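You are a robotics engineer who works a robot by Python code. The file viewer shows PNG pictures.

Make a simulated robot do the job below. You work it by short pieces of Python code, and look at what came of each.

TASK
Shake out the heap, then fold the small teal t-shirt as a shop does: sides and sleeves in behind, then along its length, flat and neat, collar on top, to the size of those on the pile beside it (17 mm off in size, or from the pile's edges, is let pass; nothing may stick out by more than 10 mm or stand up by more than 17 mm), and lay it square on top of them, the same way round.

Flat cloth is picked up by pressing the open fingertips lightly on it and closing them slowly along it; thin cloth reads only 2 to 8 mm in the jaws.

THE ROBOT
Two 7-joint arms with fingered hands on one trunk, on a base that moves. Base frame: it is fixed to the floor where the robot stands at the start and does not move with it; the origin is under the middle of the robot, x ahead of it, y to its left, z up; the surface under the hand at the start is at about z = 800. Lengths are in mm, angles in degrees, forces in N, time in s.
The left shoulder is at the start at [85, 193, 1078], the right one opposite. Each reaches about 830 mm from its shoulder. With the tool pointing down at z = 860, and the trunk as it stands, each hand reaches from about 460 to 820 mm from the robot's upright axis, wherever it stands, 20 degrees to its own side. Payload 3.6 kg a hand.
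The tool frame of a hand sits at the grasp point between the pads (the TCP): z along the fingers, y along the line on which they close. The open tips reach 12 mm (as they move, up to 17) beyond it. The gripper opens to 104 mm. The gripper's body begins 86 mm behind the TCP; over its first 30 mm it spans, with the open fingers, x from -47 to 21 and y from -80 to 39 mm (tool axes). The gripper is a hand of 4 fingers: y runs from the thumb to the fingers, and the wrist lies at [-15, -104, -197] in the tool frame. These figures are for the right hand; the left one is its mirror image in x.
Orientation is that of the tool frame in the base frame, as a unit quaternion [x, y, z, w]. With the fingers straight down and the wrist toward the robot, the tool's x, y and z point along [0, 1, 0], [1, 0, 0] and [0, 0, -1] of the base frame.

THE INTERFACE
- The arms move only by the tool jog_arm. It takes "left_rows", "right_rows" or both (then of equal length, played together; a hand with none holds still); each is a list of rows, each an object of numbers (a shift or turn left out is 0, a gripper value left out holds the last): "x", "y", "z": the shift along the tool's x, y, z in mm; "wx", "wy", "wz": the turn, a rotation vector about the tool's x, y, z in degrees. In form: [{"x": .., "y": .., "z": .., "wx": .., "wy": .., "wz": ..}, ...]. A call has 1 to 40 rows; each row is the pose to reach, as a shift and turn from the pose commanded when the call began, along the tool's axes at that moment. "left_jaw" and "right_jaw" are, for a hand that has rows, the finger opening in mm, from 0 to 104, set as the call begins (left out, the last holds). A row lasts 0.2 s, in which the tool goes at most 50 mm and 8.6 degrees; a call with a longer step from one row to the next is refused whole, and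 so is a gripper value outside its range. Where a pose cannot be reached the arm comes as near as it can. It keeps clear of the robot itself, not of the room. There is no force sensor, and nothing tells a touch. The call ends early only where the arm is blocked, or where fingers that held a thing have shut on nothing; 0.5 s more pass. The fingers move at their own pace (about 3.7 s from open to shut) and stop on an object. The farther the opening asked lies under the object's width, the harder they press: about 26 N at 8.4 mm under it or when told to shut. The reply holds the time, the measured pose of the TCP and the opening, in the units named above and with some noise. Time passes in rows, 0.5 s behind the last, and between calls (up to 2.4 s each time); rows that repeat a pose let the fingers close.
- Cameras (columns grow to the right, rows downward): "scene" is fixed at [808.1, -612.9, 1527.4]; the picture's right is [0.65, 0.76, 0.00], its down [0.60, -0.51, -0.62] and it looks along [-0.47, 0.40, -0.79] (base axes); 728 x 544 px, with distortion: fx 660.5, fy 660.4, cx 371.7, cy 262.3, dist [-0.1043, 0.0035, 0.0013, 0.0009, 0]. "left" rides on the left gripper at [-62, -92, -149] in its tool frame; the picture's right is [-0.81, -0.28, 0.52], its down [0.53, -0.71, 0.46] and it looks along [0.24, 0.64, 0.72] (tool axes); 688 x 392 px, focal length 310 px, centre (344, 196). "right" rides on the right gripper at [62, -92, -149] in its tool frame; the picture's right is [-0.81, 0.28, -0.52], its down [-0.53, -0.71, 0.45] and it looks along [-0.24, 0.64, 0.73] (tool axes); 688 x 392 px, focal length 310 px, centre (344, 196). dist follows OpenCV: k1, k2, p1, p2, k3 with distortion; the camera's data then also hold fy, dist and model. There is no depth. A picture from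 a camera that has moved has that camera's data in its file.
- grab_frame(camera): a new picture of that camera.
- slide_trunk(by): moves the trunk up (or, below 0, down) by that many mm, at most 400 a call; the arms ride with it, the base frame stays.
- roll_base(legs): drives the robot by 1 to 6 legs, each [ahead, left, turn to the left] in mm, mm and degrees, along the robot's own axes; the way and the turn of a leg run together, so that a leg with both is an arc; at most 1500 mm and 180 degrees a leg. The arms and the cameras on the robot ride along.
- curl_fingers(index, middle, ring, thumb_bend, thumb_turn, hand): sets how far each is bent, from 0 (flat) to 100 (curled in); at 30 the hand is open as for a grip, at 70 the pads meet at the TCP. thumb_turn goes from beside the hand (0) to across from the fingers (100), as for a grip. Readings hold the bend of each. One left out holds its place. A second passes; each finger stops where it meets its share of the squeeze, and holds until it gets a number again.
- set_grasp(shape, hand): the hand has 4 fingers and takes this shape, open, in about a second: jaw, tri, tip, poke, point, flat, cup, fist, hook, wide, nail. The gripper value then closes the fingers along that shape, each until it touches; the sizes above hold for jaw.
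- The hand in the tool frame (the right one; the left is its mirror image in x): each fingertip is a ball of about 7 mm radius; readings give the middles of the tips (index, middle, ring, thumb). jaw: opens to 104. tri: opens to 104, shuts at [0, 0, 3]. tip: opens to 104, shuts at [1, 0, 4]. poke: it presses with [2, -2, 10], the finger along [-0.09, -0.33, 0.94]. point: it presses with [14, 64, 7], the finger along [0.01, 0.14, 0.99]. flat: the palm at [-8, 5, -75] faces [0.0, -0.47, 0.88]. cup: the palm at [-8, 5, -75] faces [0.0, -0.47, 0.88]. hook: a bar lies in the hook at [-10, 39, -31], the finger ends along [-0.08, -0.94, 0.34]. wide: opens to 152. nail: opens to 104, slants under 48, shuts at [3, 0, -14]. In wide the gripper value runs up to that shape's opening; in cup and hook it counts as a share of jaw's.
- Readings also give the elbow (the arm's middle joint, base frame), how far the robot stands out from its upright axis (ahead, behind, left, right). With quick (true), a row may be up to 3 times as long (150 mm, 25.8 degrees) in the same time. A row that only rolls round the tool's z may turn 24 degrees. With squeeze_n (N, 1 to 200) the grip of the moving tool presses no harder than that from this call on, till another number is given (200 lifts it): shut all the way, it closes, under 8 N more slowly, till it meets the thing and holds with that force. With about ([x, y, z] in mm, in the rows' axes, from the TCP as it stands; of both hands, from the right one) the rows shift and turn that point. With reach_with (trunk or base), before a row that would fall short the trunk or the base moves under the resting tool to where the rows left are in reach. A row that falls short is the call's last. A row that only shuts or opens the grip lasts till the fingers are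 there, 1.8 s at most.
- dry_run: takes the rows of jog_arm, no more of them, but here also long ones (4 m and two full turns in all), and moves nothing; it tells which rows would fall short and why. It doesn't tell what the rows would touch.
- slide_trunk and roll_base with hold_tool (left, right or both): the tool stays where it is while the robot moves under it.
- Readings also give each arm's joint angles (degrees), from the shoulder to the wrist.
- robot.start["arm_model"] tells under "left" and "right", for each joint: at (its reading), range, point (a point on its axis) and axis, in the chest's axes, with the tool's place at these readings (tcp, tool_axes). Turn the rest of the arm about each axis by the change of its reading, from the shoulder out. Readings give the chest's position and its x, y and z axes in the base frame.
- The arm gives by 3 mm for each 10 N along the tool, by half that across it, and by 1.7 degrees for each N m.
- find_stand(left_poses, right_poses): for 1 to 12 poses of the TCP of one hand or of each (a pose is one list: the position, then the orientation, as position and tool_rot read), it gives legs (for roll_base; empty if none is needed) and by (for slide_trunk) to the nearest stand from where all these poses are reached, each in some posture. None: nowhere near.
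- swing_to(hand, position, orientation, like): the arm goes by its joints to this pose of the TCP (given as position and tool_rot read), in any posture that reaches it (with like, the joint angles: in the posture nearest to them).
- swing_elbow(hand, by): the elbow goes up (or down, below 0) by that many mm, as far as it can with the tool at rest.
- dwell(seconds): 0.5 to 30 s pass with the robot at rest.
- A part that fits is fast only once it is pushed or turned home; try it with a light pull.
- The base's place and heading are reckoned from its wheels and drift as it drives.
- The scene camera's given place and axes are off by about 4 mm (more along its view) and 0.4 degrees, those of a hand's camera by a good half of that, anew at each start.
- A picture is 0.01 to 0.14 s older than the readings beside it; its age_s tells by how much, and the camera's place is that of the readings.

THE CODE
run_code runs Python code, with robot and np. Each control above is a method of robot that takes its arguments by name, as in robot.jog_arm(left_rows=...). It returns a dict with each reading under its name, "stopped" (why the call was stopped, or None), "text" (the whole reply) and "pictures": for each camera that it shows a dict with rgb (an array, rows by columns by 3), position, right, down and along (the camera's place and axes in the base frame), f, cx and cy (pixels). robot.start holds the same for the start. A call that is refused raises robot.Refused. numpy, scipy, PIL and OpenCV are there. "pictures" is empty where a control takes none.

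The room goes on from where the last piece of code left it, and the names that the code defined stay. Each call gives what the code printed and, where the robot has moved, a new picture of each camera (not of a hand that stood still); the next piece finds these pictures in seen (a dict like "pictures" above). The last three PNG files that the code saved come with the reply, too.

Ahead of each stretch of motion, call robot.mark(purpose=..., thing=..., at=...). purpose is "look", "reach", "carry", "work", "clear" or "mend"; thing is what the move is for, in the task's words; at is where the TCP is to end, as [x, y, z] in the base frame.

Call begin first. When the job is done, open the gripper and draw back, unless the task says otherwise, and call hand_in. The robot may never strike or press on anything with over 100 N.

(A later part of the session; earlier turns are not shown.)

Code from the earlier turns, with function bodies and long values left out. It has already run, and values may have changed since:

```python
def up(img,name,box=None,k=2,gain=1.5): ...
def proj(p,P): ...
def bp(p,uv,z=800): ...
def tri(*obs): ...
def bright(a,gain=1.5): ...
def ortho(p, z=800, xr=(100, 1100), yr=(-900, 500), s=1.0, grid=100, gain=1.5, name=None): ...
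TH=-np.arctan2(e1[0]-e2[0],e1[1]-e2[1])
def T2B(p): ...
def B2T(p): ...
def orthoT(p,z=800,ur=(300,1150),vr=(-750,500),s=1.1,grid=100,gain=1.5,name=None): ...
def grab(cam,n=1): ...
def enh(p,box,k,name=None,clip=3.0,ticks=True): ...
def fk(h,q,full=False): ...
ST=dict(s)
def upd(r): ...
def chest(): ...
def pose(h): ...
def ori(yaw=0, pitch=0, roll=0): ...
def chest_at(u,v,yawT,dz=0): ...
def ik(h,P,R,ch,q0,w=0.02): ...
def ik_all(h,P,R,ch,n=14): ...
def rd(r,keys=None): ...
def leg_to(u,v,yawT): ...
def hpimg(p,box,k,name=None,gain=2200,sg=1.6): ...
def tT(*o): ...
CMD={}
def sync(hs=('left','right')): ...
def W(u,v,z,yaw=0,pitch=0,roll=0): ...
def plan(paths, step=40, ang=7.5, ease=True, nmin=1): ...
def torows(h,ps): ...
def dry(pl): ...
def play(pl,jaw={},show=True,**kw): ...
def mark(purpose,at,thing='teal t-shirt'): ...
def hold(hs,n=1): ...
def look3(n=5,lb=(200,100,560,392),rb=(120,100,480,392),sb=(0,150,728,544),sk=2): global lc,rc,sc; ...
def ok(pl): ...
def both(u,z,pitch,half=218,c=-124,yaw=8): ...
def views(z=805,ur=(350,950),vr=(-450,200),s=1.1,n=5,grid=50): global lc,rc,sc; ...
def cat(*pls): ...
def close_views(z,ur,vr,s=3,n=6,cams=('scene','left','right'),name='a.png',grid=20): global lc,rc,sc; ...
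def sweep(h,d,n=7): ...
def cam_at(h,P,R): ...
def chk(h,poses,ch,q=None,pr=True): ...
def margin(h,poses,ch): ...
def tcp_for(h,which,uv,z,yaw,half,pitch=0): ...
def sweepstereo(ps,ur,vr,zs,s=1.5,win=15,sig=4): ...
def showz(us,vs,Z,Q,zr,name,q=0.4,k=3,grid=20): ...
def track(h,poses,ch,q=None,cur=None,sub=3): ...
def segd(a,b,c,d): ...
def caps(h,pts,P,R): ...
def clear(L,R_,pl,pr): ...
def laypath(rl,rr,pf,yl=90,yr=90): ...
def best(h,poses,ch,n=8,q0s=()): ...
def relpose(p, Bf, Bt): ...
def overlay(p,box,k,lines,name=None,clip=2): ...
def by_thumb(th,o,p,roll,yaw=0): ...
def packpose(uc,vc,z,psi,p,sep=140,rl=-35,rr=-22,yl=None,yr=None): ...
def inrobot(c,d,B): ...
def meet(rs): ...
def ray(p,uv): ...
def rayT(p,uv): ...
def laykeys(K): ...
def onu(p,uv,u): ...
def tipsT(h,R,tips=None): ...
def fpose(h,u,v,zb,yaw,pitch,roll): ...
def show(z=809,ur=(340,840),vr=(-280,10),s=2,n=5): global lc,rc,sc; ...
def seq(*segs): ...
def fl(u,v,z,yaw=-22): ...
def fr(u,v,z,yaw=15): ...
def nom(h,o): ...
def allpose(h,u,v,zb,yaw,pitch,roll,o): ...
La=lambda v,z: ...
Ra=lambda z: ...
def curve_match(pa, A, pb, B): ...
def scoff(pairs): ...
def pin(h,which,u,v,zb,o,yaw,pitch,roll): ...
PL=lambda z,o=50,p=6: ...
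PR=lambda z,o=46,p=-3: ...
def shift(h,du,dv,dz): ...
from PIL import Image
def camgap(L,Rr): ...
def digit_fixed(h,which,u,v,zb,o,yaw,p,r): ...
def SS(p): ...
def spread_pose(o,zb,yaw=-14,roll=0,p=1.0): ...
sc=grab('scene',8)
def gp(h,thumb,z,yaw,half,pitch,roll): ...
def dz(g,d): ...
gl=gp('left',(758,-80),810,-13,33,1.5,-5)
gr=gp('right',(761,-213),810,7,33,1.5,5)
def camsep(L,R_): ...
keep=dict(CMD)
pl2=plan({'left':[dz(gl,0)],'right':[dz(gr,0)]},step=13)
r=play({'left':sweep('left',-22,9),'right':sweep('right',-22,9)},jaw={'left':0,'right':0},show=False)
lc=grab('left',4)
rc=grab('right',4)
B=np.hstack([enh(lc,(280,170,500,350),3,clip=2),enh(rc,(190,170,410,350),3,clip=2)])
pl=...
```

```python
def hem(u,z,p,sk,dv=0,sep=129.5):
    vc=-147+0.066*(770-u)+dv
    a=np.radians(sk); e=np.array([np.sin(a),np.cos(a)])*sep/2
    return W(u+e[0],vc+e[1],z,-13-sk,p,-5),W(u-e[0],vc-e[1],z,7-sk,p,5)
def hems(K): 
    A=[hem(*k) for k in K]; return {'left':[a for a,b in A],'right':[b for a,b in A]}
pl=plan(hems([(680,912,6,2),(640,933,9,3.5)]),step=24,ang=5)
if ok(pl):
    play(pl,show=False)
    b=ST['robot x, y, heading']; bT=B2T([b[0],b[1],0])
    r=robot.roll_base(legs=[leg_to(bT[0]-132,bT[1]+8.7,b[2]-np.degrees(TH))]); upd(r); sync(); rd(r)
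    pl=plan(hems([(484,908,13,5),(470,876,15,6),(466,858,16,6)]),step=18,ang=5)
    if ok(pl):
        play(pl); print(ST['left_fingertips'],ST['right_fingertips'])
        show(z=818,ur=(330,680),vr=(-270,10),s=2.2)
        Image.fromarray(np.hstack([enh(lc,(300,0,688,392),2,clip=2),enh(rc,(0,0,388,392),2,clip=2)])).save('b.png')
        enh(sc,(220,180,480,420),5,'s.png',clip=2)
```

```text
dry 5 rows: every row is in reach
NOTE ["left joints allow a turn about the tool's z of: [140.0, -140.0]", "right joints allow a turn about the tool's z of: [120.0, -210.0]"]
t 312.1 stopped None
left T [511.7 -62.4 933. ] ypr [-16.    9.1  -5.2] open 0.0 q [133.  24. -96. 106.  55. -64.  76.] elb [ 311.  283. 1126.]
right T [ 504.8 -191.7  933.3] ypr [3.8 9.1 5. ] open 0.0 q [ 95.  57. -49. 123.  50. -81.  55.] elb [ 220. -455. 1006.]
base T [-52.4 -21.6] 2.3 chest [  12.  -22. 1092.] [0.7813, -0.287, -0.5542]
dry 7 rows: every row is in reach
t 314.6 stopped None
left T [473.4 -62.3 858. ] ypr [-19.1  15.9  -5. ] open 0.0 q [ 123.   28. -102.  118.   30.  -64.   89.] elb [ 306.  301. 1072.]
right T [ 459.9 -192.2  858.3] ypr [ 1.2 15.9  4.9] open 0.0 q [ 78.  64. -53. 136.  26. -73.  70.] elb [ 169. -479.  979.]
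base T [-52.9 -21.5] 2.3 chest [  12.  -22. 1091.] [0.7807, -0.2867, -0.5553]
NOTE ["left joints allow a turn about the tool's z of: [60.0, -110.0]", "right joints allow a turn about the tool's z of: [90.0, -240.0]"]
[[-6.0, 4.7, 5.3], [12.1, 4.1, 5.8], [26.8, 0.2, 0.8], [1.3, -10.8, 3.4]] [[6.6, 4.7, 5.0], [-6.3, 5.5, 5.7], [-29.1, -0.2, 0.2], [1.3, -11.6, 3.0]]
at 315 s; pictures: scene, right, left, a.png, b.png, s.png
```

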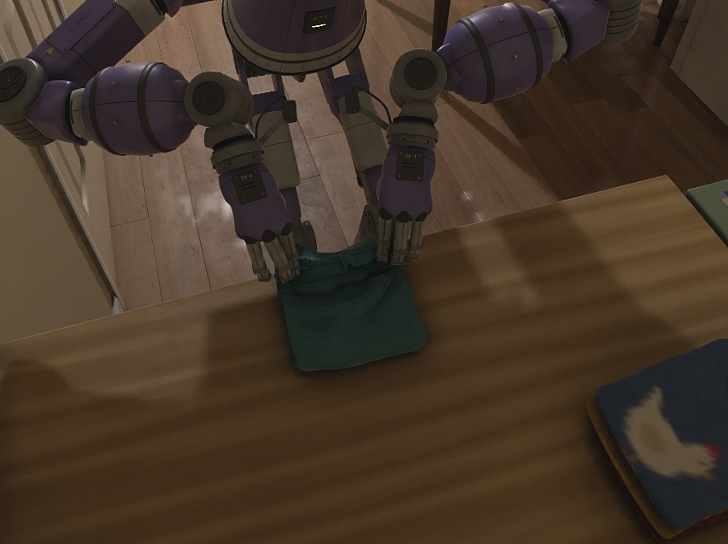

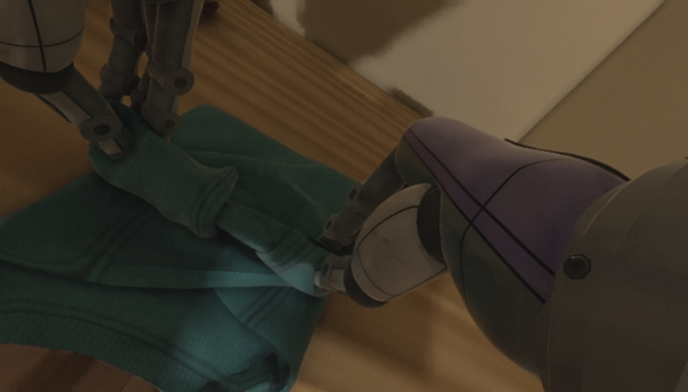

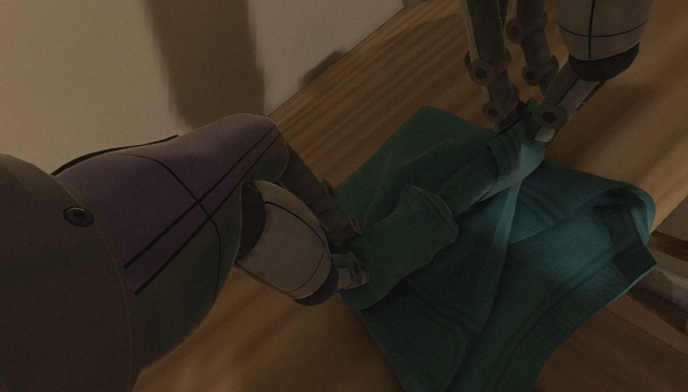

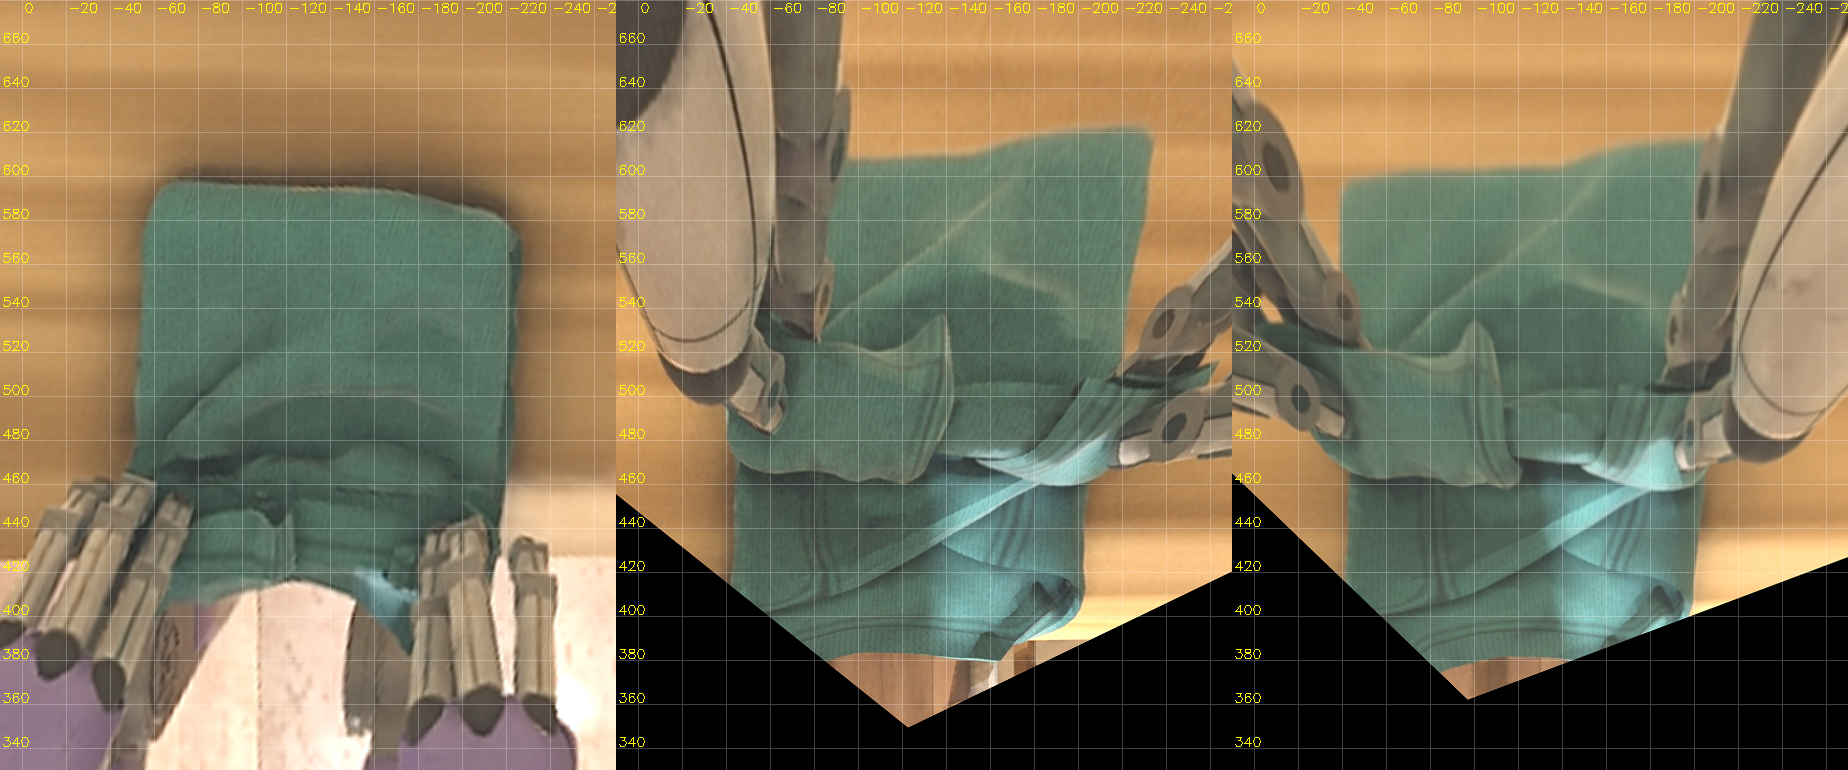

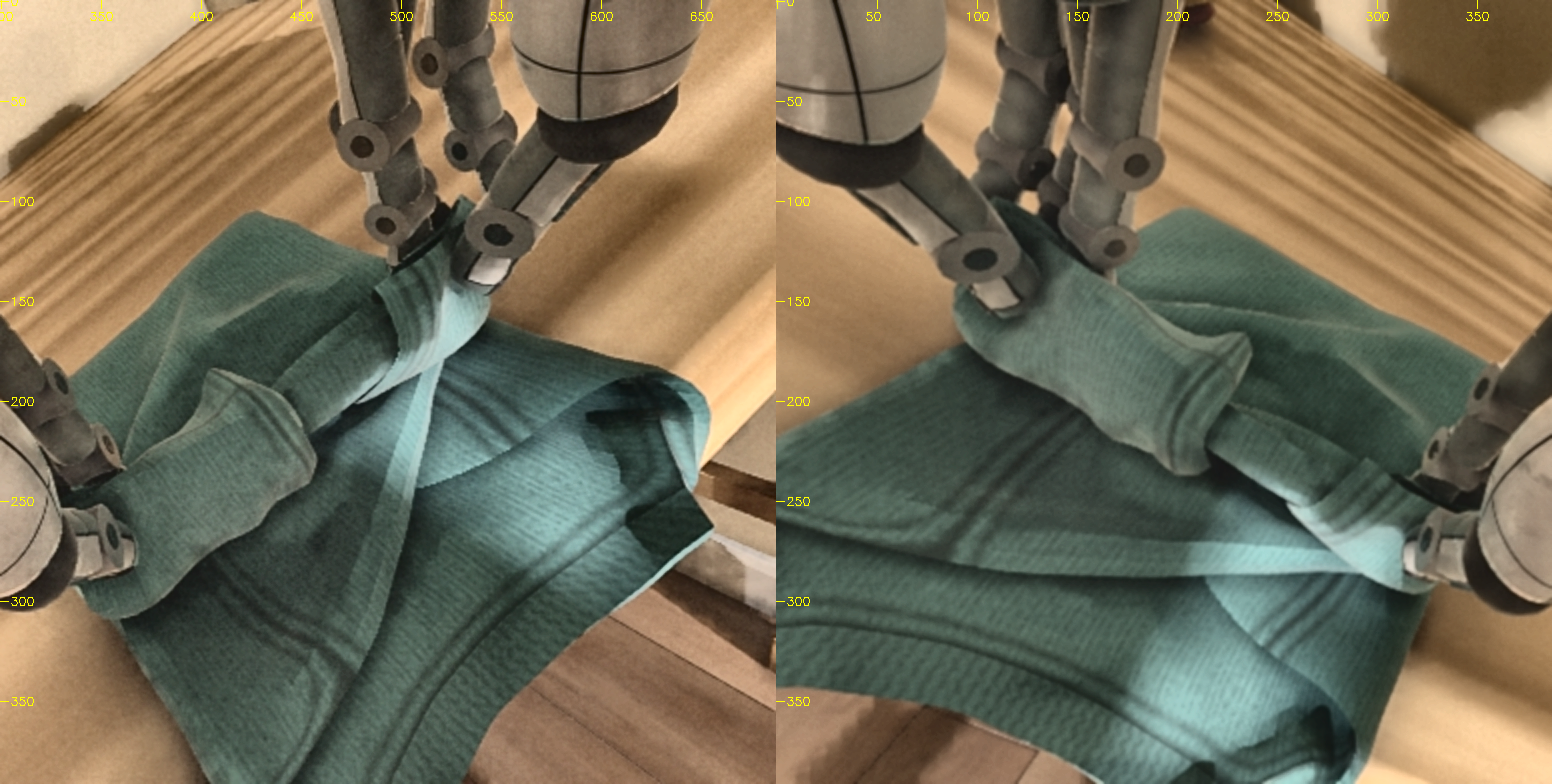

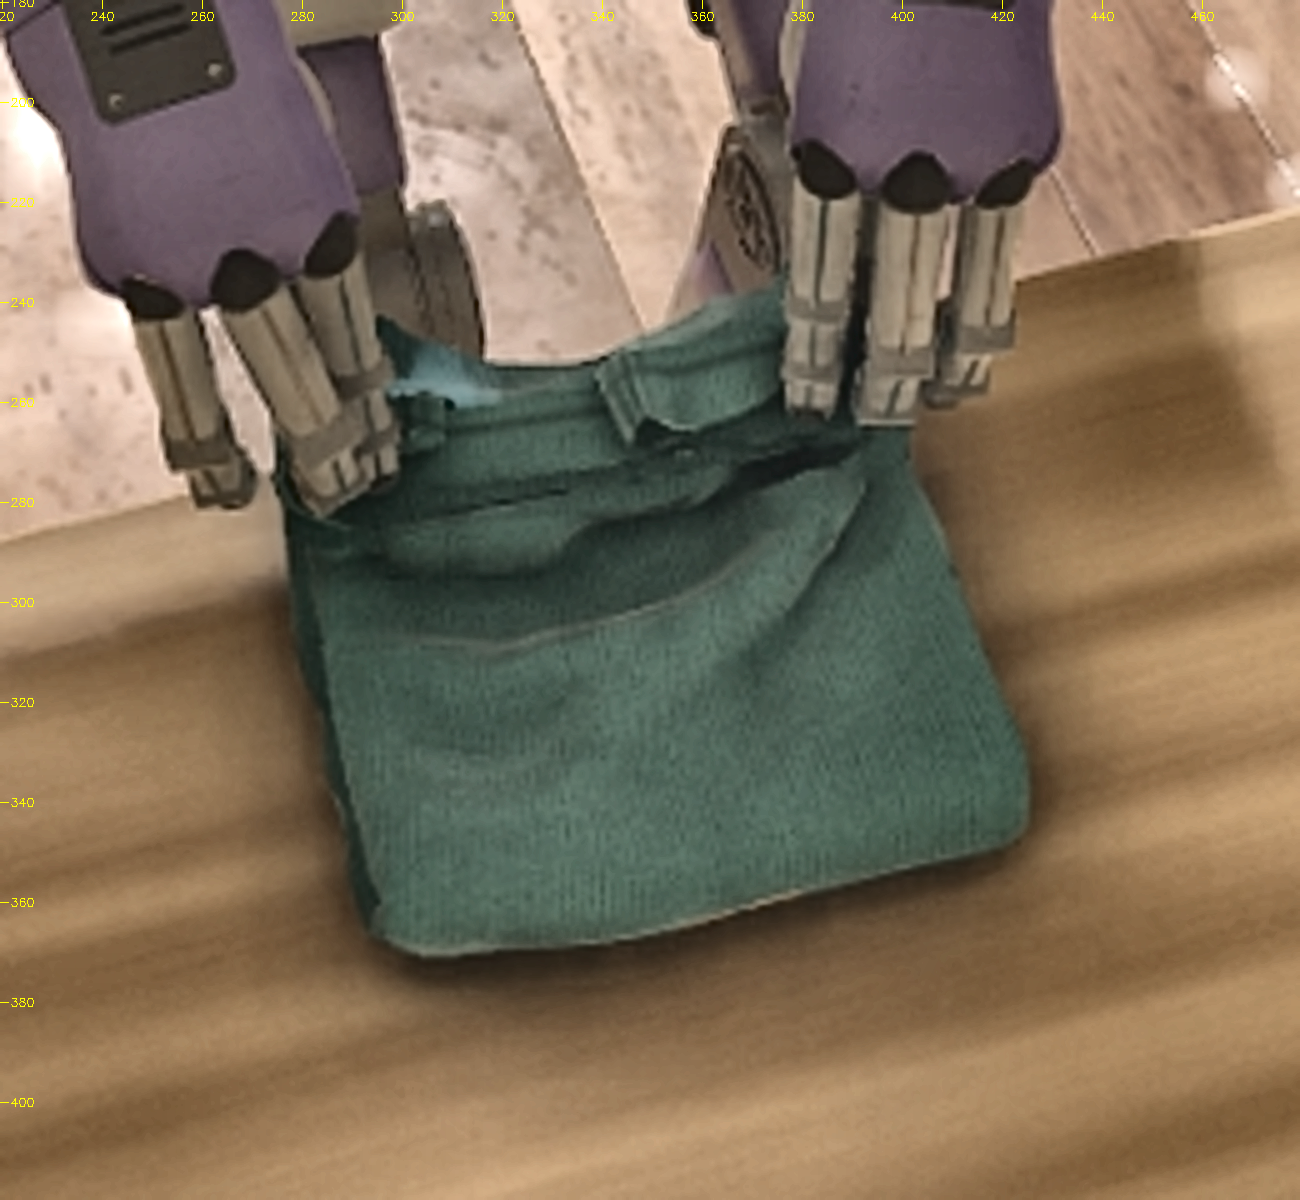

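```python
mark('work',T2B([368,-186,836]),'teal t-shirt: fold along its length')
p1=plan(hems([(451,854,13,6)]),step=3.2,ease=False)
keep=dict(CMD); CMD.update({h:p1[h][-1] for h in p1})
def hem2(u,zl,zr,p):
    a=hem(u,zl,p,6)[0]; b=hem(u,zr,p,6)[1]; return a,b
K=[hem2(434,847,849,6),hem2(418,842,845,1),hem2(404,834,838,-3),hem2(384,831,836,-7),hem2(368,833,839,-10),hem2(366,872,876,-10)]
p2=plan({'left':[a for a,b in K],'right':[b for a,b in K]},step=13,ease=False); CMD.update(keep)
pl=cat(p1,p2)
if ok(pl):
    play(pl,{'left':30,'right':30})
    show(z=818,ur=(330,680),vr=(-270,10),s=2.2)
    Image.fromarray(np.hstack([enh(lc,(300,0,688,392),2,clip=2),enh(rc,(0,0,388,392),2,clip=2)])).save('b.png')
    enh(sc,(220,180,480,420),5,'s.png',clip=2)
```

```text
dry 15 rows: every row is in reach
t 318.4 stopped None
left T [373.6 -55.7 872.3] ypr [-18.9  -9.9  -5. ] open 31.4 q [130.  24. -97. 122.  67. -74.  83.] elb [ 311.  285. 1113.]
right T [ 359.6 -185.8  876.1] ypr [  0.9 -10.    4.7] open 31.0 q [ 88.  63. -49. 141.  62. -94.  71.] elb [ 189. -476. 1003.]
base T [-52.9 -21.5] 2.3 chest [  12.  -22. 1092.] [0.7812, -0.287, -0.5544]
NOTE ["left joints allow a turn about the tool's z of: [220.0, -140.0]", "right joints allow a turn about the tool's z of: [100.0, -240.0]"]
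at 318 s; pictures: scene, right, left, a.png, b.png, s.png
```

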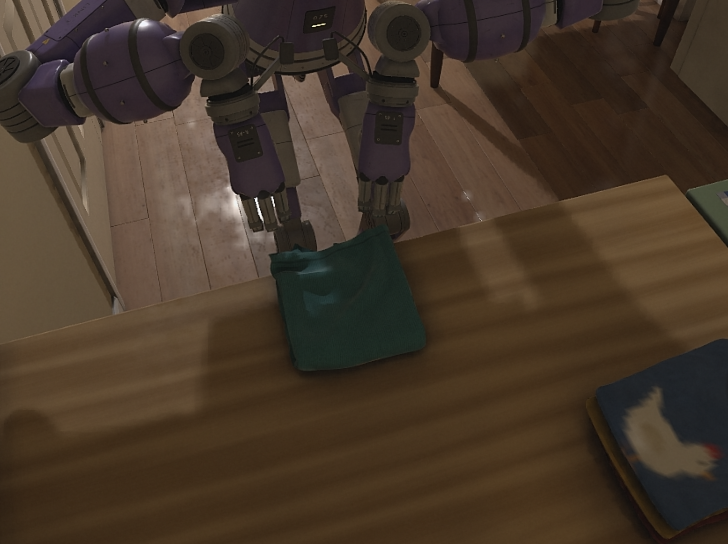

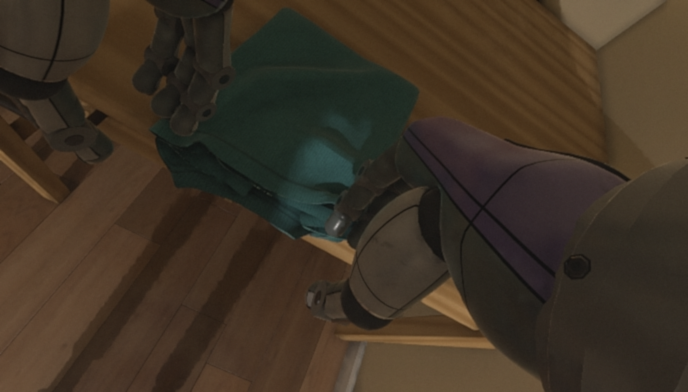

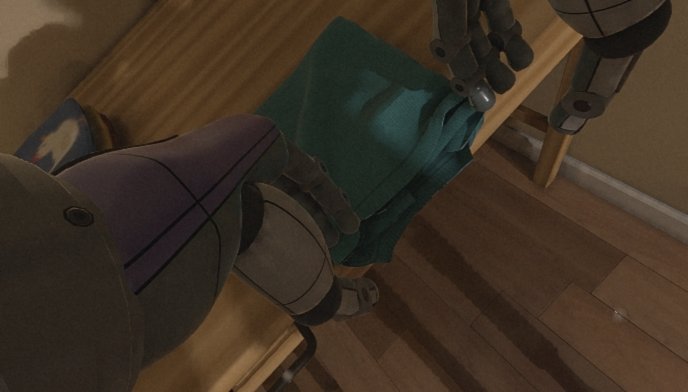

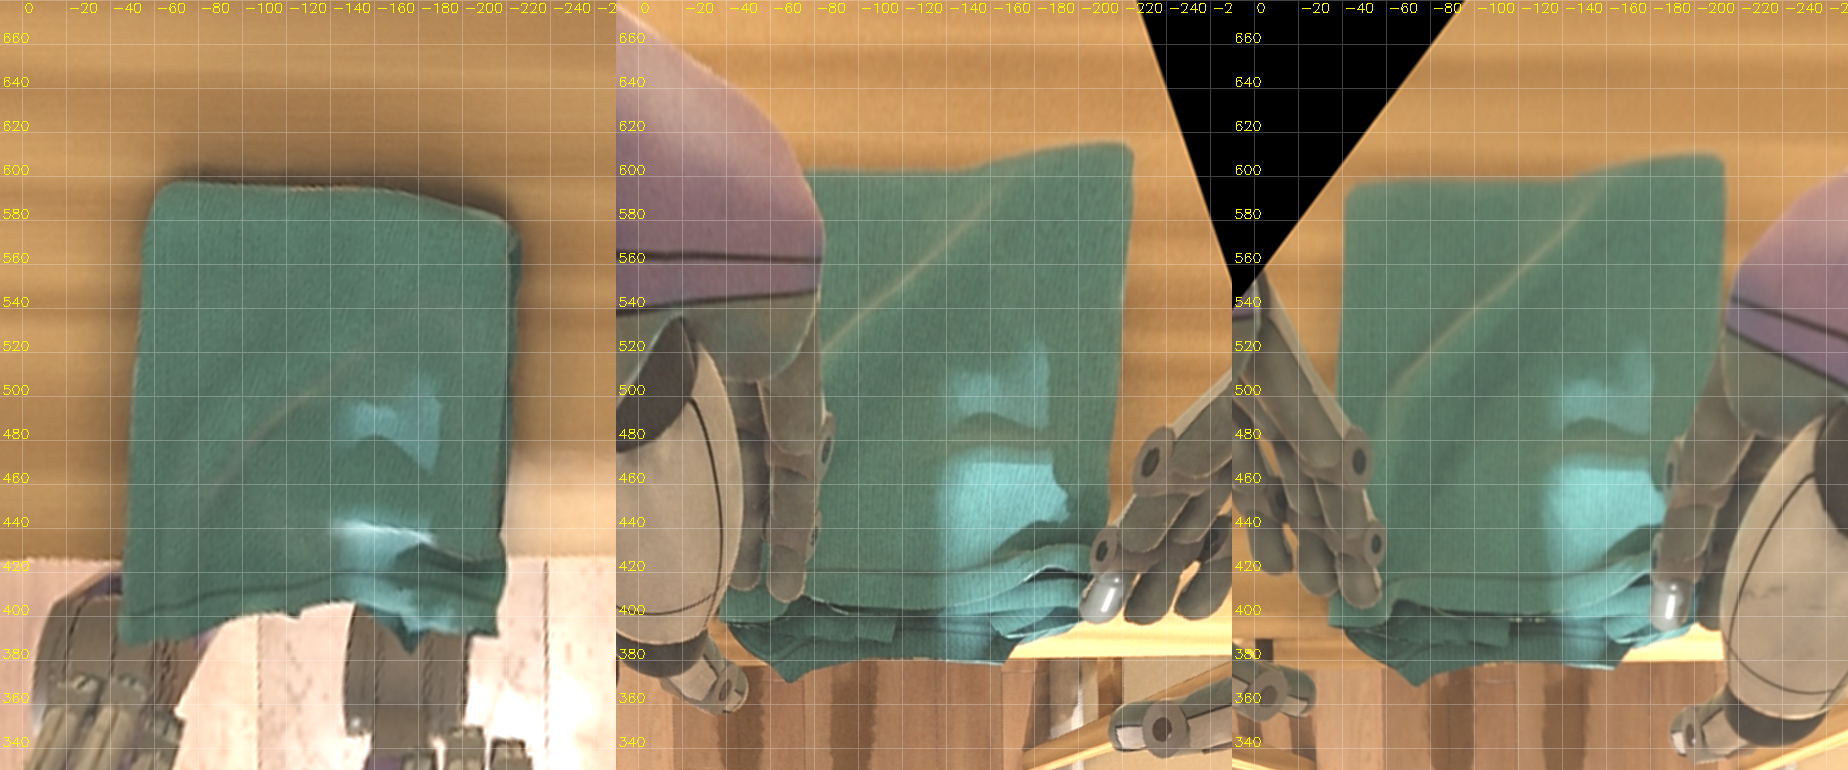

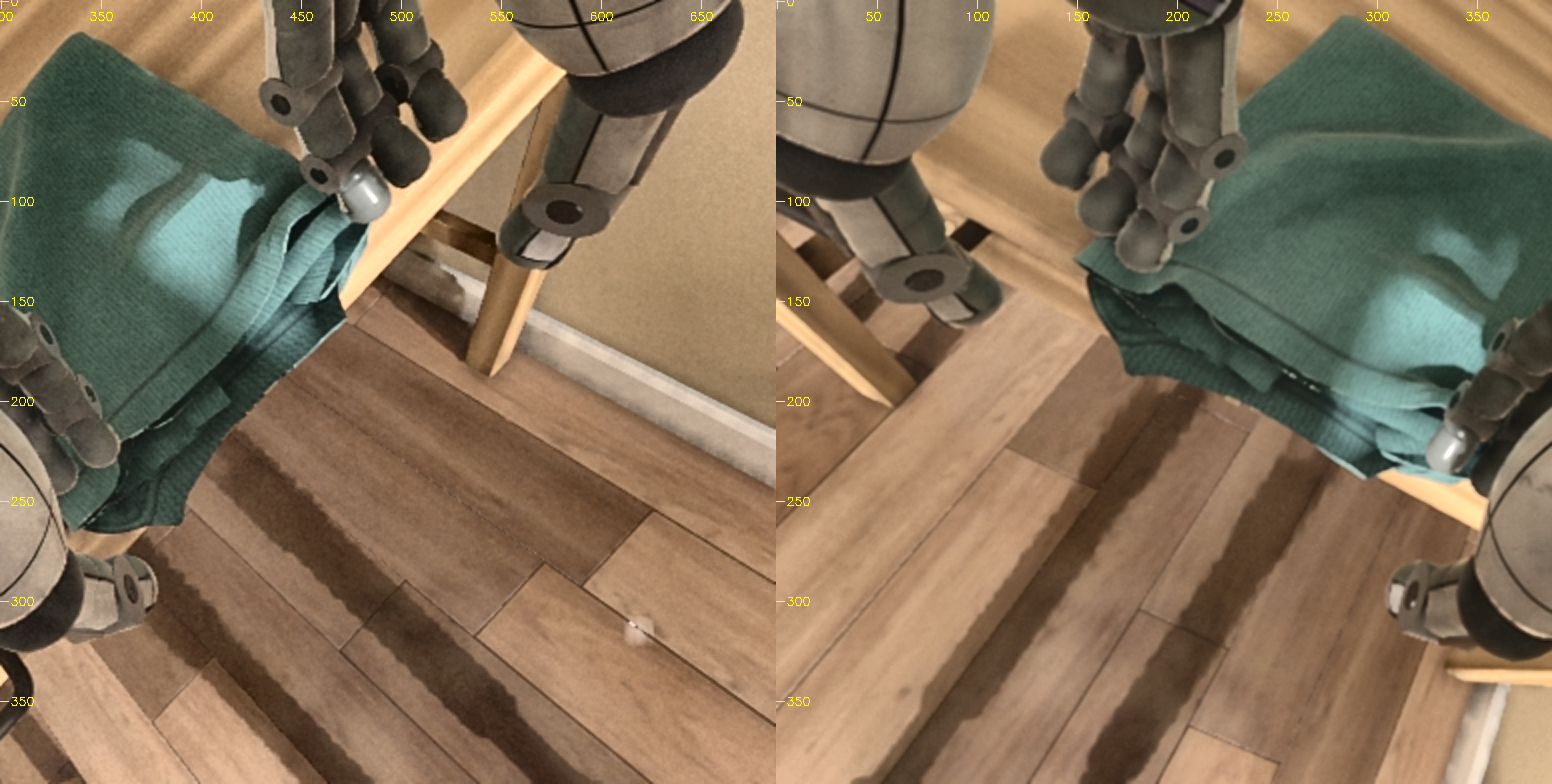

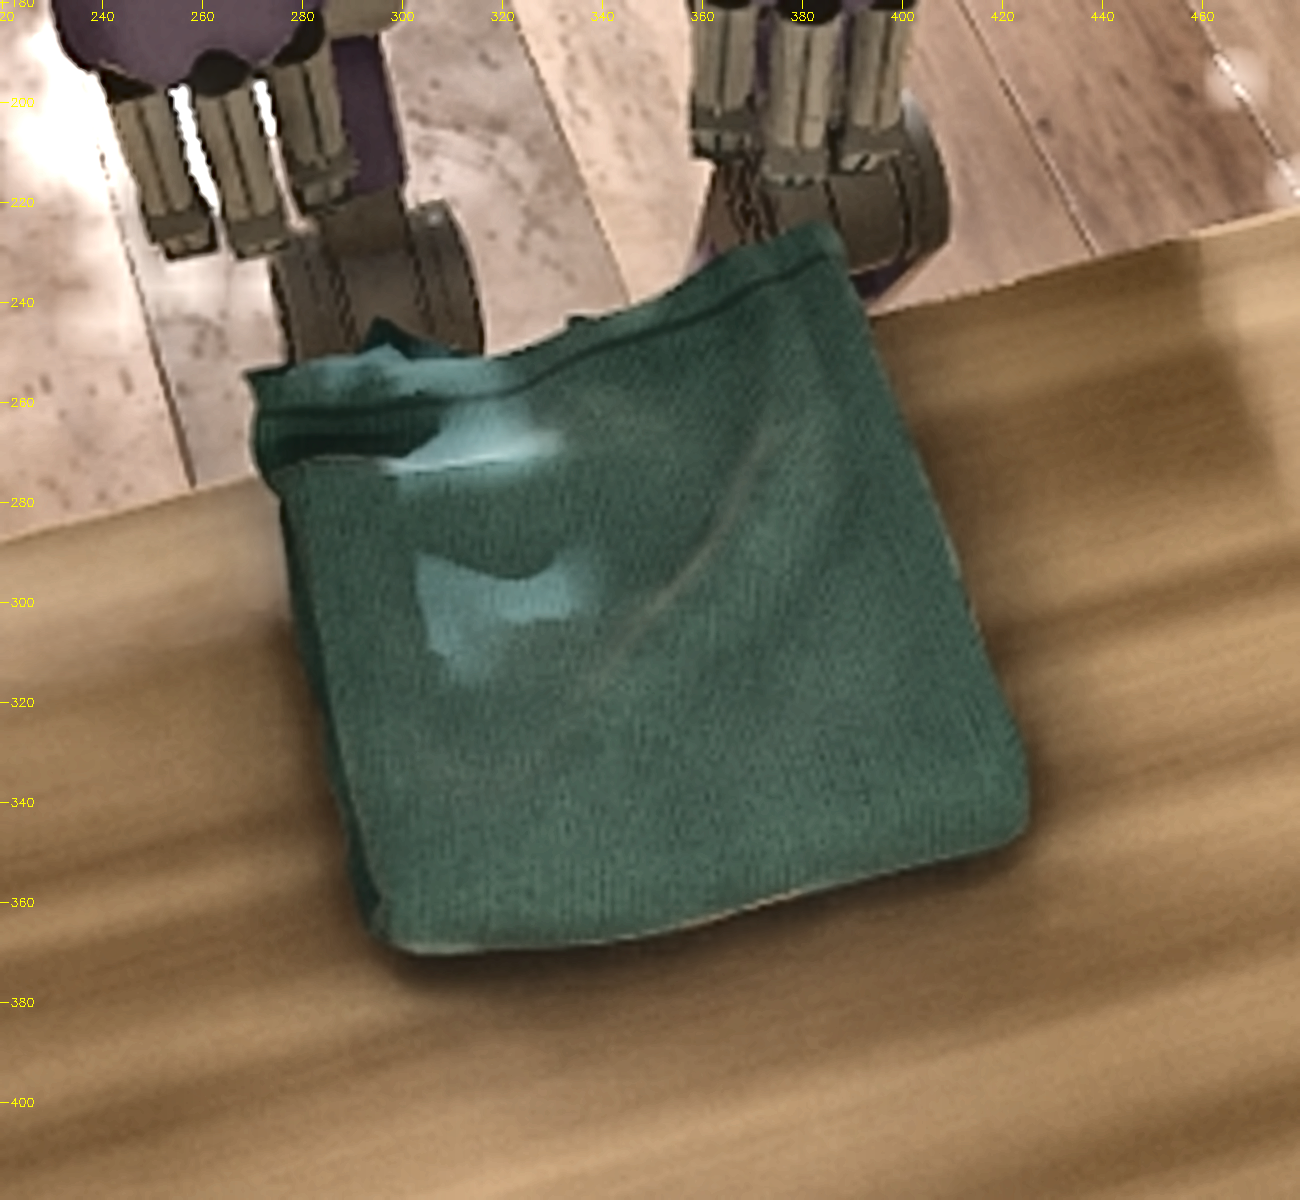

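```python
def strad(h,u,v,zt,zf,yaw,o=28):
    half=o/2+7.3; roll=-5 if h=='left' else 5
    p=-np.degrees(np.arcsin((zt-zf-1.4)/(2*half)))
    return pin(h,'thumb',u,v,zt,o,yaw,p,roll)
def both(du,dv,zt,zf,dy=0,dul=0): return strad('left',569+du+dul,-79+dv,zt,zf,-11+dy),strad('right',565+du,-199+dv,zt,zf,4+dy)
def two(K): return {'left':[a for a,b in K],'right':[b for a,b in K]}
for k in [both(0,0,807,803),both(0,0,814,803.5),both(-16,4,814,803.5,3,-7)]:
    print([(tipsT(h,p[1],nom(h,28))+B2T(p[0])).round(0).tolist() for h,p in zip(('left','right'),k)],camsep(*k))
pl=seq((two([(W(470,-66,885,-15,-6,-5),W(462,-192,888,2,-6,5)),both(0,0,866,861)]),dict(step=36,ang=7)),
       (two([both(0,0,807,803)]),dict(step=13)))
pl=cat(pl,two([both(0,0,807,803)]))
keep=dict(CMD); CMD.update({h:pl[h][-1] for h in pl})
pl2=seq((two([both(0,0,814,803.5)]),dict(step=7,ang=5,ease=False)),(two([both(-16,4,814,803.5,3,-7)]),dict(step=6,ease=False)),(two([both(-14,4,835,825,3,-7),both(-20,4,872,862,3,-7)]),dict(step=22)))
CMD.update(keep); pl=cat(pl,pl2)
print([camsep(a,b) for a,b in zip(pl['left'],pl['right'])])
if ok(pl):
    mark('work',both(-16,4,814,803.5,3,-7)[1][0],'teal t-shirt: press the fold and slide the pack to the edge')
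    play(pl,{'left':28,'right':28})
    show(z=818,ur=(330,680),vr=(-270,10),s=2.2)
    Image.fromarray(np.hstack([enh(lc,(300,100,688,392),2,clip=2),enh(rc,(0,100,388,392),2,clip=2)])).save('b.png')
```

```text
[[[610.0, -93.0, 811.0], [613.0, -76.0, 810.0], [616.0, -60.0, 812.0], [569.0, -79.0, 814.0]], [[607.0, -190.0, 811.0], [608.0, -207.0, 810.0], [609.0, -224.0, 812.0], [565.0, -199.0, 814.0]]] 40
[[[609.0, -93.0, 812.0], [612.0, -76.0, 810.0], [615.0, -60.0, 813.0], [569.0, -79.0, 822.0]], [[606.0, -190.0, 812.0], [607.0, -207.0, 810.0], [609.0, -224.0, 813.0], [565.0, -199.0, 822.0]]] 33
[[[586.0, -87.0, 812.0], [588.0, -70.0, 810.0], [591.0, -53.0, 813.0], [546.0, -75.0, 822.0]], [[589.0, -184.0, 812.0], [591.0, -201.0, 810.0], [594.0, -217.0, 813.0], [549.0, -195.0, 822.0]]] 33
[56, 55, 54, 51, 48, 45, 41, 39, 39, 39, 39, 40, 40, 40, 40, 37, 33, 33, 33, 33, 33, 33, 34, 34, 34]
dry 25 rows: every row is in reach
t 324.0 stopped None
left T [564.3 -78.3 877.9] ypr [ -8.  -11.8  -5.2] open 29.0 q [127.   7. -94.  69.  76. -69.  57.] elb [ 333.  195. 1097.]
right T [ 567.3 -193.2  877.9] ypr [  6.9 -12.    4.8] open 29.0 q [101.  40. -53.  88.  60. -87.  34.] elb [ 283. -388.  999.]
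base T [-52.9 -21.6] 2.3 chest [  12.  -22. 1091.] [0.7807, -0.2867, -0.5553]
NOTE ["left joints allow a turn about the tool's z of: [70.0, -40.0]", "right joints allow a turn about the tool's z of: [50.0, -80.0]"]
at 324 s; pictures: scene, right, left, a.png, b.png
```

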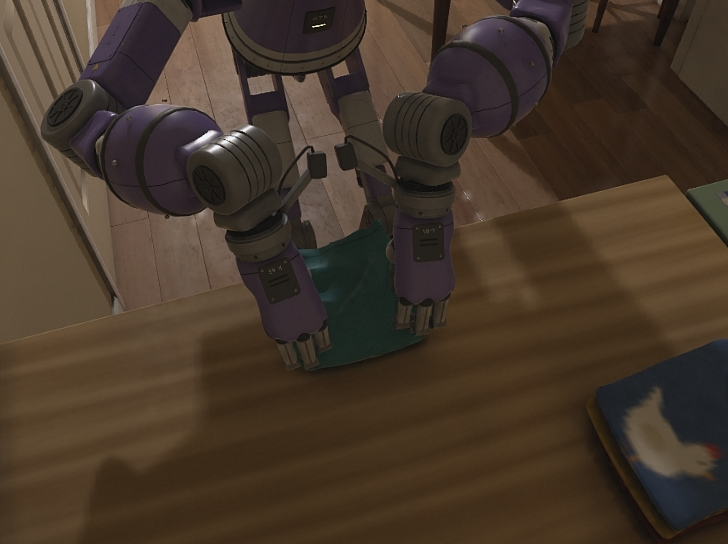

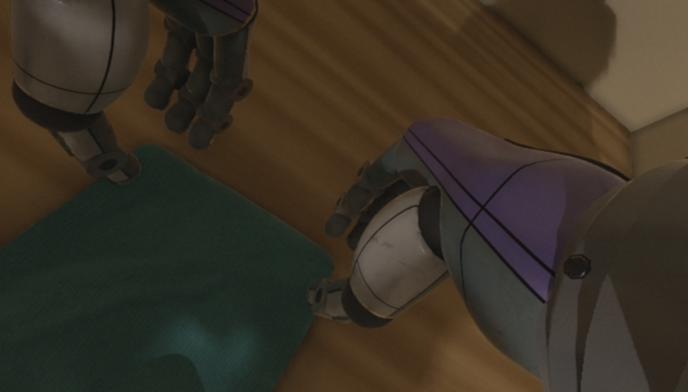

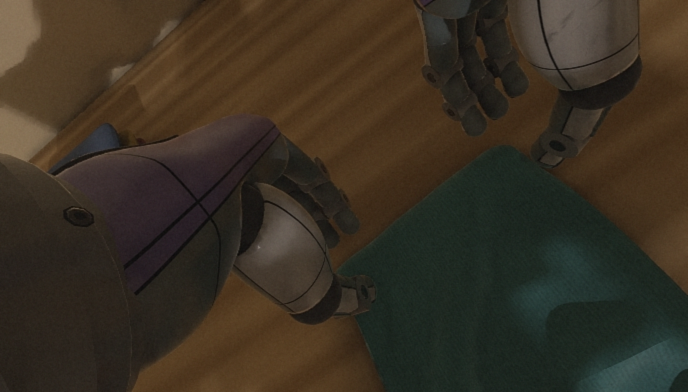

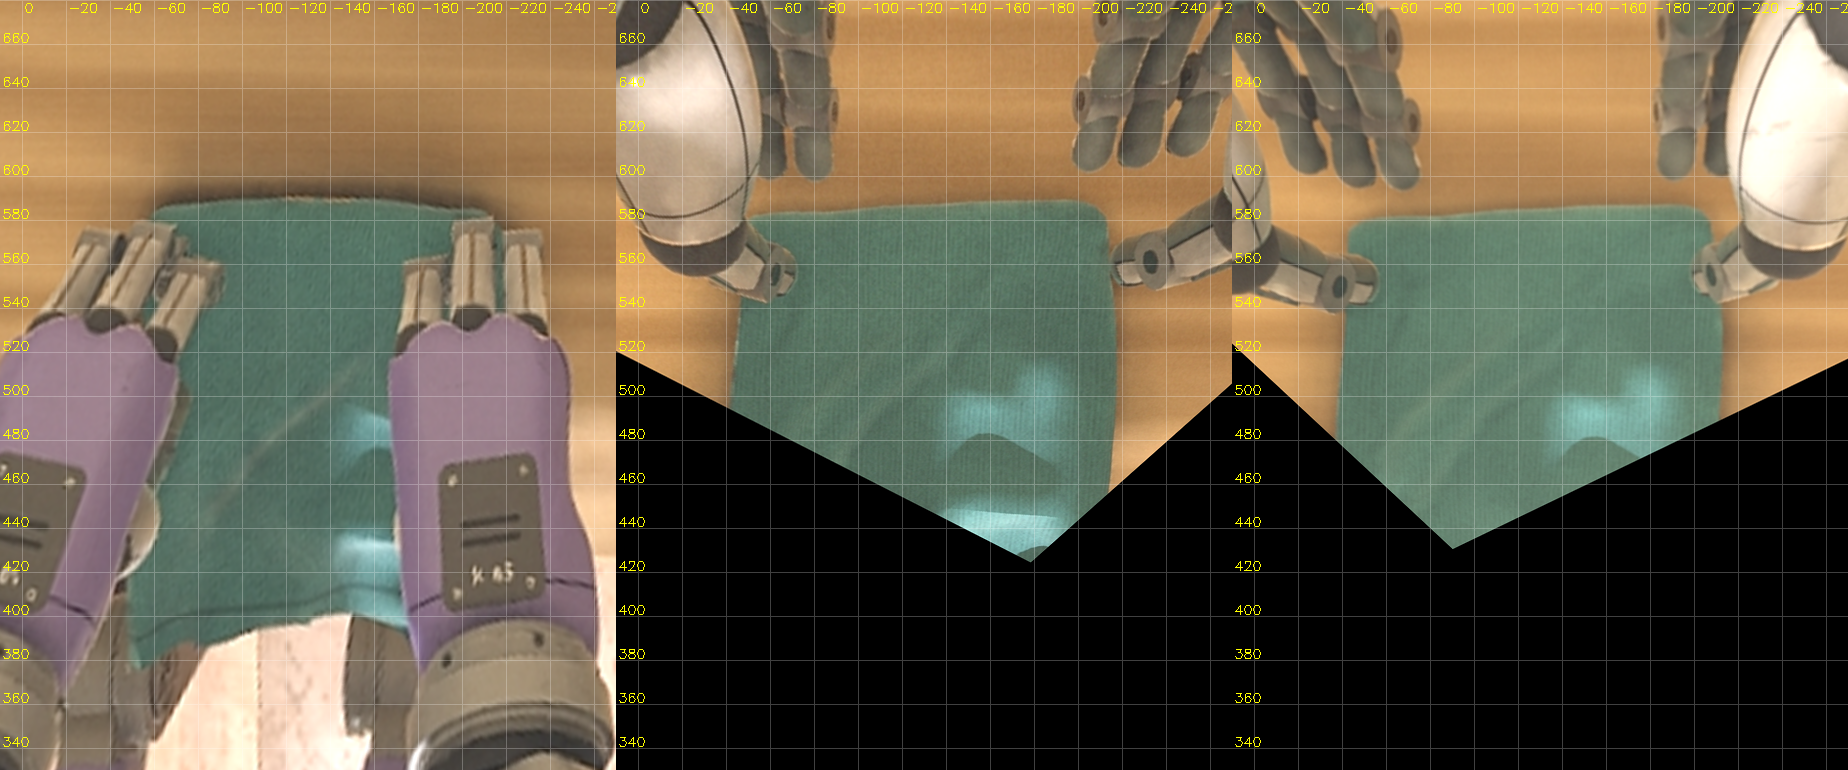

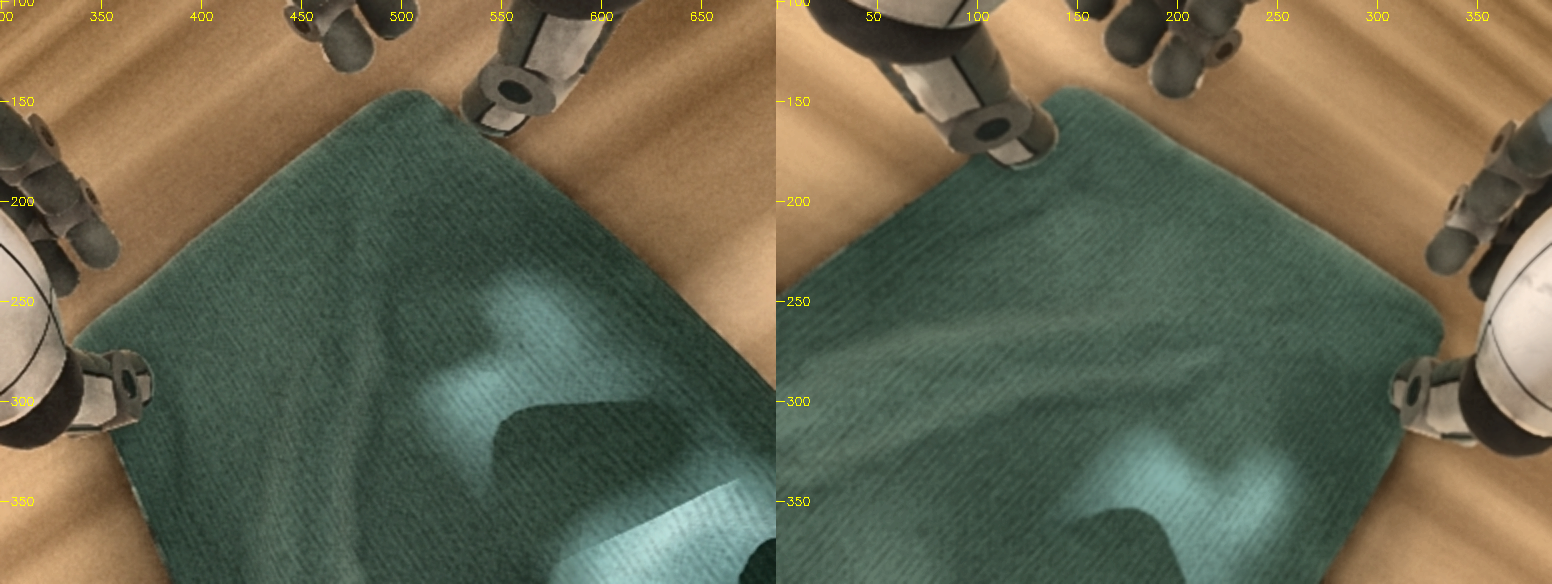

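```python
b=ST['robot x, y, heading']; Bc=(*B2T([b[0],b[1],0])[:2],b[2]-np.degrees(TH)); print(Bc)
RL,RR=-35,-12
def scoop_path(vl,vr):
    L=[W(385,40,885,0,8,-15),W(345,-25,868,0,30,-28),W(340,vl+25,832,0,50,RL),by_thumb((362,vl+10,765),80,62,RL)]
    R_=[W(400,-110,890,8,6,-2),W(345,-185,866,3,30,-8),W(335,vr+2,828,0,52,RR),by_thumb((364,vr,775),80,63,RR)]
    return L,R_
for Bs in [(-177,-30,19),(-165,-28,12),(-160,-25,5)]:
    keep=dict(CMD); CMD.update({h:relpose(CMD[h],Bc,Bs) for h in CMD})
    L,R_=scoop_path(-62,-195)
    L+= [by_thumb((398,-62,767),80,62,RL),by_thumb((407,-62,824),0,62,RL),W(424,-60,888,0,48,RL),W(452,-60,948,0,30,RL),W(482,-60,1058,0,0,RL)]
    R_+=[by_thumb((398,-195,775),80,63,RR),by_thumb((407,-195,824),0,63,RR),W(424,-196,888,0,48,RR),W(452,-196,948,0,30,RR-2),W(482,-196,1058,0,0,RR-6)]
    pl=plan({'left':L,'right':R_},step=40,ang=8); ch=chest_at(*Bs)
    o={h:track(h,pl[h],ch,cur=CMD[h]) for h in pl}
    print(Bs,[B2T(CMD[h][0]).round(0) for h in CMD],len(pl['left']))
    for h in pl: print(' ',h,'err',round(max(x[1] for x in o[h]),1),'margin',[round(x[2]) for x in o[h]][::2],'q',o[h][len(o[h])//2][0].round(0))
    print('  camsep',min(camsep(a,b) for a,b in zip(pl['left'],pl['right'])),'clear',[round(clear(a[3],b[3],pa,pb)) for a,b,pa,pb in zip(o['left'],o['right'],pl['left'],pl['right'])][::2])
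    CMD.update(keep)
```

```text
(np.float64(-52.87093287278952), np.float64(-21.566512401428874), np.float64(2.29165870744648))
(-177, -30, 19) [array([429.,  93., 878.]), array([465., -16., 878.])] 22
  left err 0.0 margin [34, 42, 32, 26, 30, 38, 29, 37, 35, 29, 22] q [ 81.  13. -89.  85. -82. -38. 146.]
  right err 43.9 margin [27, 22, 2, 2, 2, 2, 7, 7, 9, 22, 17] q [  95.   64. -118.  123.  -47. -110.  116.]
  camsep 43 clear [3, 32, 53, 63, 65, 55, 41, 43, 40, 38, 35]
(-165, -28, 12) [array([452.,  21., 878.]), array([474., -92., 878.])] 21
  left err 0.0 margin [38, 33, 20, 19, 26, 31, 40, 38, 43, 28, 28] q [ 84.  24. -96.  96. -74. -49. 141.]
  right err 34.9 margin [27, 20, 2, 2, 2, 5, 12, 8, 16, 25, 19] q [  98.   56. -121.  124.  -48. -110.  113.]
  camsep 45 clear [5, 36, 57, 64, 64, 49, 42, 42, 39, 36, 34]
(-160, -25, 5) [array([458., -52., 878.]), array([ 467., -167.,  878.])] 22
  left err 0.0 margin [37, 34, 17, 12, 16, 32, 32, 32, 32, 35, 27] q [  87.   31. -100.  101.  -71.  -57.  140.]
  right err 17.2 margin [27, 25, 12, 2, 2, 5, 11, 13, 15, 28, 24] q [ 100.   48. -121.  120.  -46. -107.  112.]
  camsep 41 clear [1, 31, 47, 63, 65, 56, 41, 43, 40, 38, 35]
at 324 s; pictures: none, as the robot has not moved
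```

```python
def try_stand(Bs,midR,vl=-62,vr=-195,verbose=False):
    keep=dict(CMD); CMD.update({h:relpose(CMD[h],Bc,Bs) for h in CMD})
    try:
        L=[W(385,-50,885,-4,8,-15),W(345,-40,868,0,30,-28),W(340,vl+20,832,0,50,RL),by_thumb((362,vl+10,765),80,62,RL)]
        R_=midR+[by_thumb((364,vr,775),80,63,RR)]
        L+= [by_thumb((398,vl,767),80,62,RL),by_thumb((407,vl,824),0,62,RL),W(424,vl,888,0,48,RL),W(452,vl,948,0,30,RL),W(482,vl,1058,0,0,RL)]
        R_+=[by_thumb((398,vr,775),80,63,RR),by_thumb((407,vr,824),0,63,RR),W(424,vr,888,0,48,RR),W(452,vr,948,0,30,RR-2),W(482,vr,1058,0,0,RR-6)]
        pl=plan({'left':L,'right':R_},step=40,ang=8); ch=chest_at(*Bs)
        o={h:track(h,pl[h],ch,cur=CMD[h],sub=2) for h in pl}
        print(Bs,{h:(round(max(x[1] for x in o[h]),1),round(min(x[2] for x in o[h]))) for h in pl},'elbow v',round(min(B2T(x[3][3])[1] for x in o['right'])),'cam',min(camsep(a,b) for a,b in zip(pl['left'],pl['right'])))
        if verbose:
            for x in o['right'][:14]: print('   ',x[0].round(0),round(x[1],1))
    finally: CMD.update(keep)
m1=[W(400,-195,890,8,6,2),W(345,-198,866,6,30,-4),W(335,-195,828,2,52,-10)]
m2=[W(400,-195,890,18,6,2),W(350,-198,868,18,30,0),W(338,-195,828,10,52,-4)]
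for Bs in [(-180,-25,2.3),(-200,-25,2.3),(-180,-5,2.3),(-180,-50,2.3),(-180,-10,-4)]:
    for m in (m1,m2): try_stand(Bs,m)
try_stand((-180,-25,2.3),m1,verbose=True)
```

```text
(-180, -25, 2.3) {'left': (np.float64(0.0), 15), 'right': (np.float64(0.0), 3)} elbow v -431 cam 47
(-180, -25, 2.3) {'left': (np.float64(0.0), 15), 'right': (np.float64(0.0), 2)} elbow v -465 cam 50
(-200, -25, 2.3) {'left': (np.float64(0.0), 19), 'right': (np.float64(0.0), 7)} elbow v -430 cam 47
(-200, -25, 2.3) {'left': (np.float64(0.0), 19), 'right': (np.float64(0.0), 4)} elbow v -462 cam 50
(-180, -5, 2.3) {'left': (np.float64(0.0), 17), 'right': (np.float64(0.0), 3)} elbow v -430 cam 47
(-180, -5, 2.3) {'left': (np.float64(0.0), 17), 'right': (np.float64(0.0), 2)} elbow v -461 cam 50
(-180, -50, 2.3) {'left': (np.float64(0.0), 14), 'right': (np.float64(0.0), 4)} elbow v -429 cam 47
(-180, -50, 2.3) {'left': (np.float64(0.0), 14), 'right': (np.float64(0.0), 2)} elbow v -469 cam 50
(-180, -10, -4) {'left': (np.float64(0.0), 12), 'right': (np.float64(0.0), 7)} elbow v -426 cam 45
(-180, -10, -4) {'left': (np.float64(0.0), 12), 'right': (np.float64(0.0), 4)} elbow v -454 cam 48
(-180, -25, 2.3) {'left': (np.float64(0.0), 15), 'right': (np.float64(0.0), 3)} elbow v -431 cam 47
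    [ 99.  43. -52.  95.  59. -86.  38.] 0.0
    [ 96.  48. -51. 105.  55. -83.  42.] 0.0
    [ 93.  52. -50. 113.  50. -80.  46.] 0.0
    [ 89.  56. -50. 122.  42. -77.  52.] 0.0
    [ 82.  60. -51. 131.  30. -75.  59.] 0.0
    [ 75.  62. -52. 138.  14. -74.  66.] 0.0
    [ 69.  62. -55. 141.  -3. -74.  71.] 0.0
    [ 63.  60. -58. 140. -20. -75.  76.] 0.0
    [ 57.  57. -62. 137. -37. -77.  80.] 0.0
    [ 54.  53. -64. 132. -51. -78.  85.] 0.0
    [ 56.  48. -65. 122. -60. -77.  90.] 0.0
    [ 59.  44. -65. 114. -61. -75.  94.] 0.0
    [ 60.  45. -64. 115. -60. -74.  92.] 0.0
    [ 64.  47. -61. 122. -44. -75.  81.] 0.0
at 324 s; pictures: none, as the robot has not moved
```

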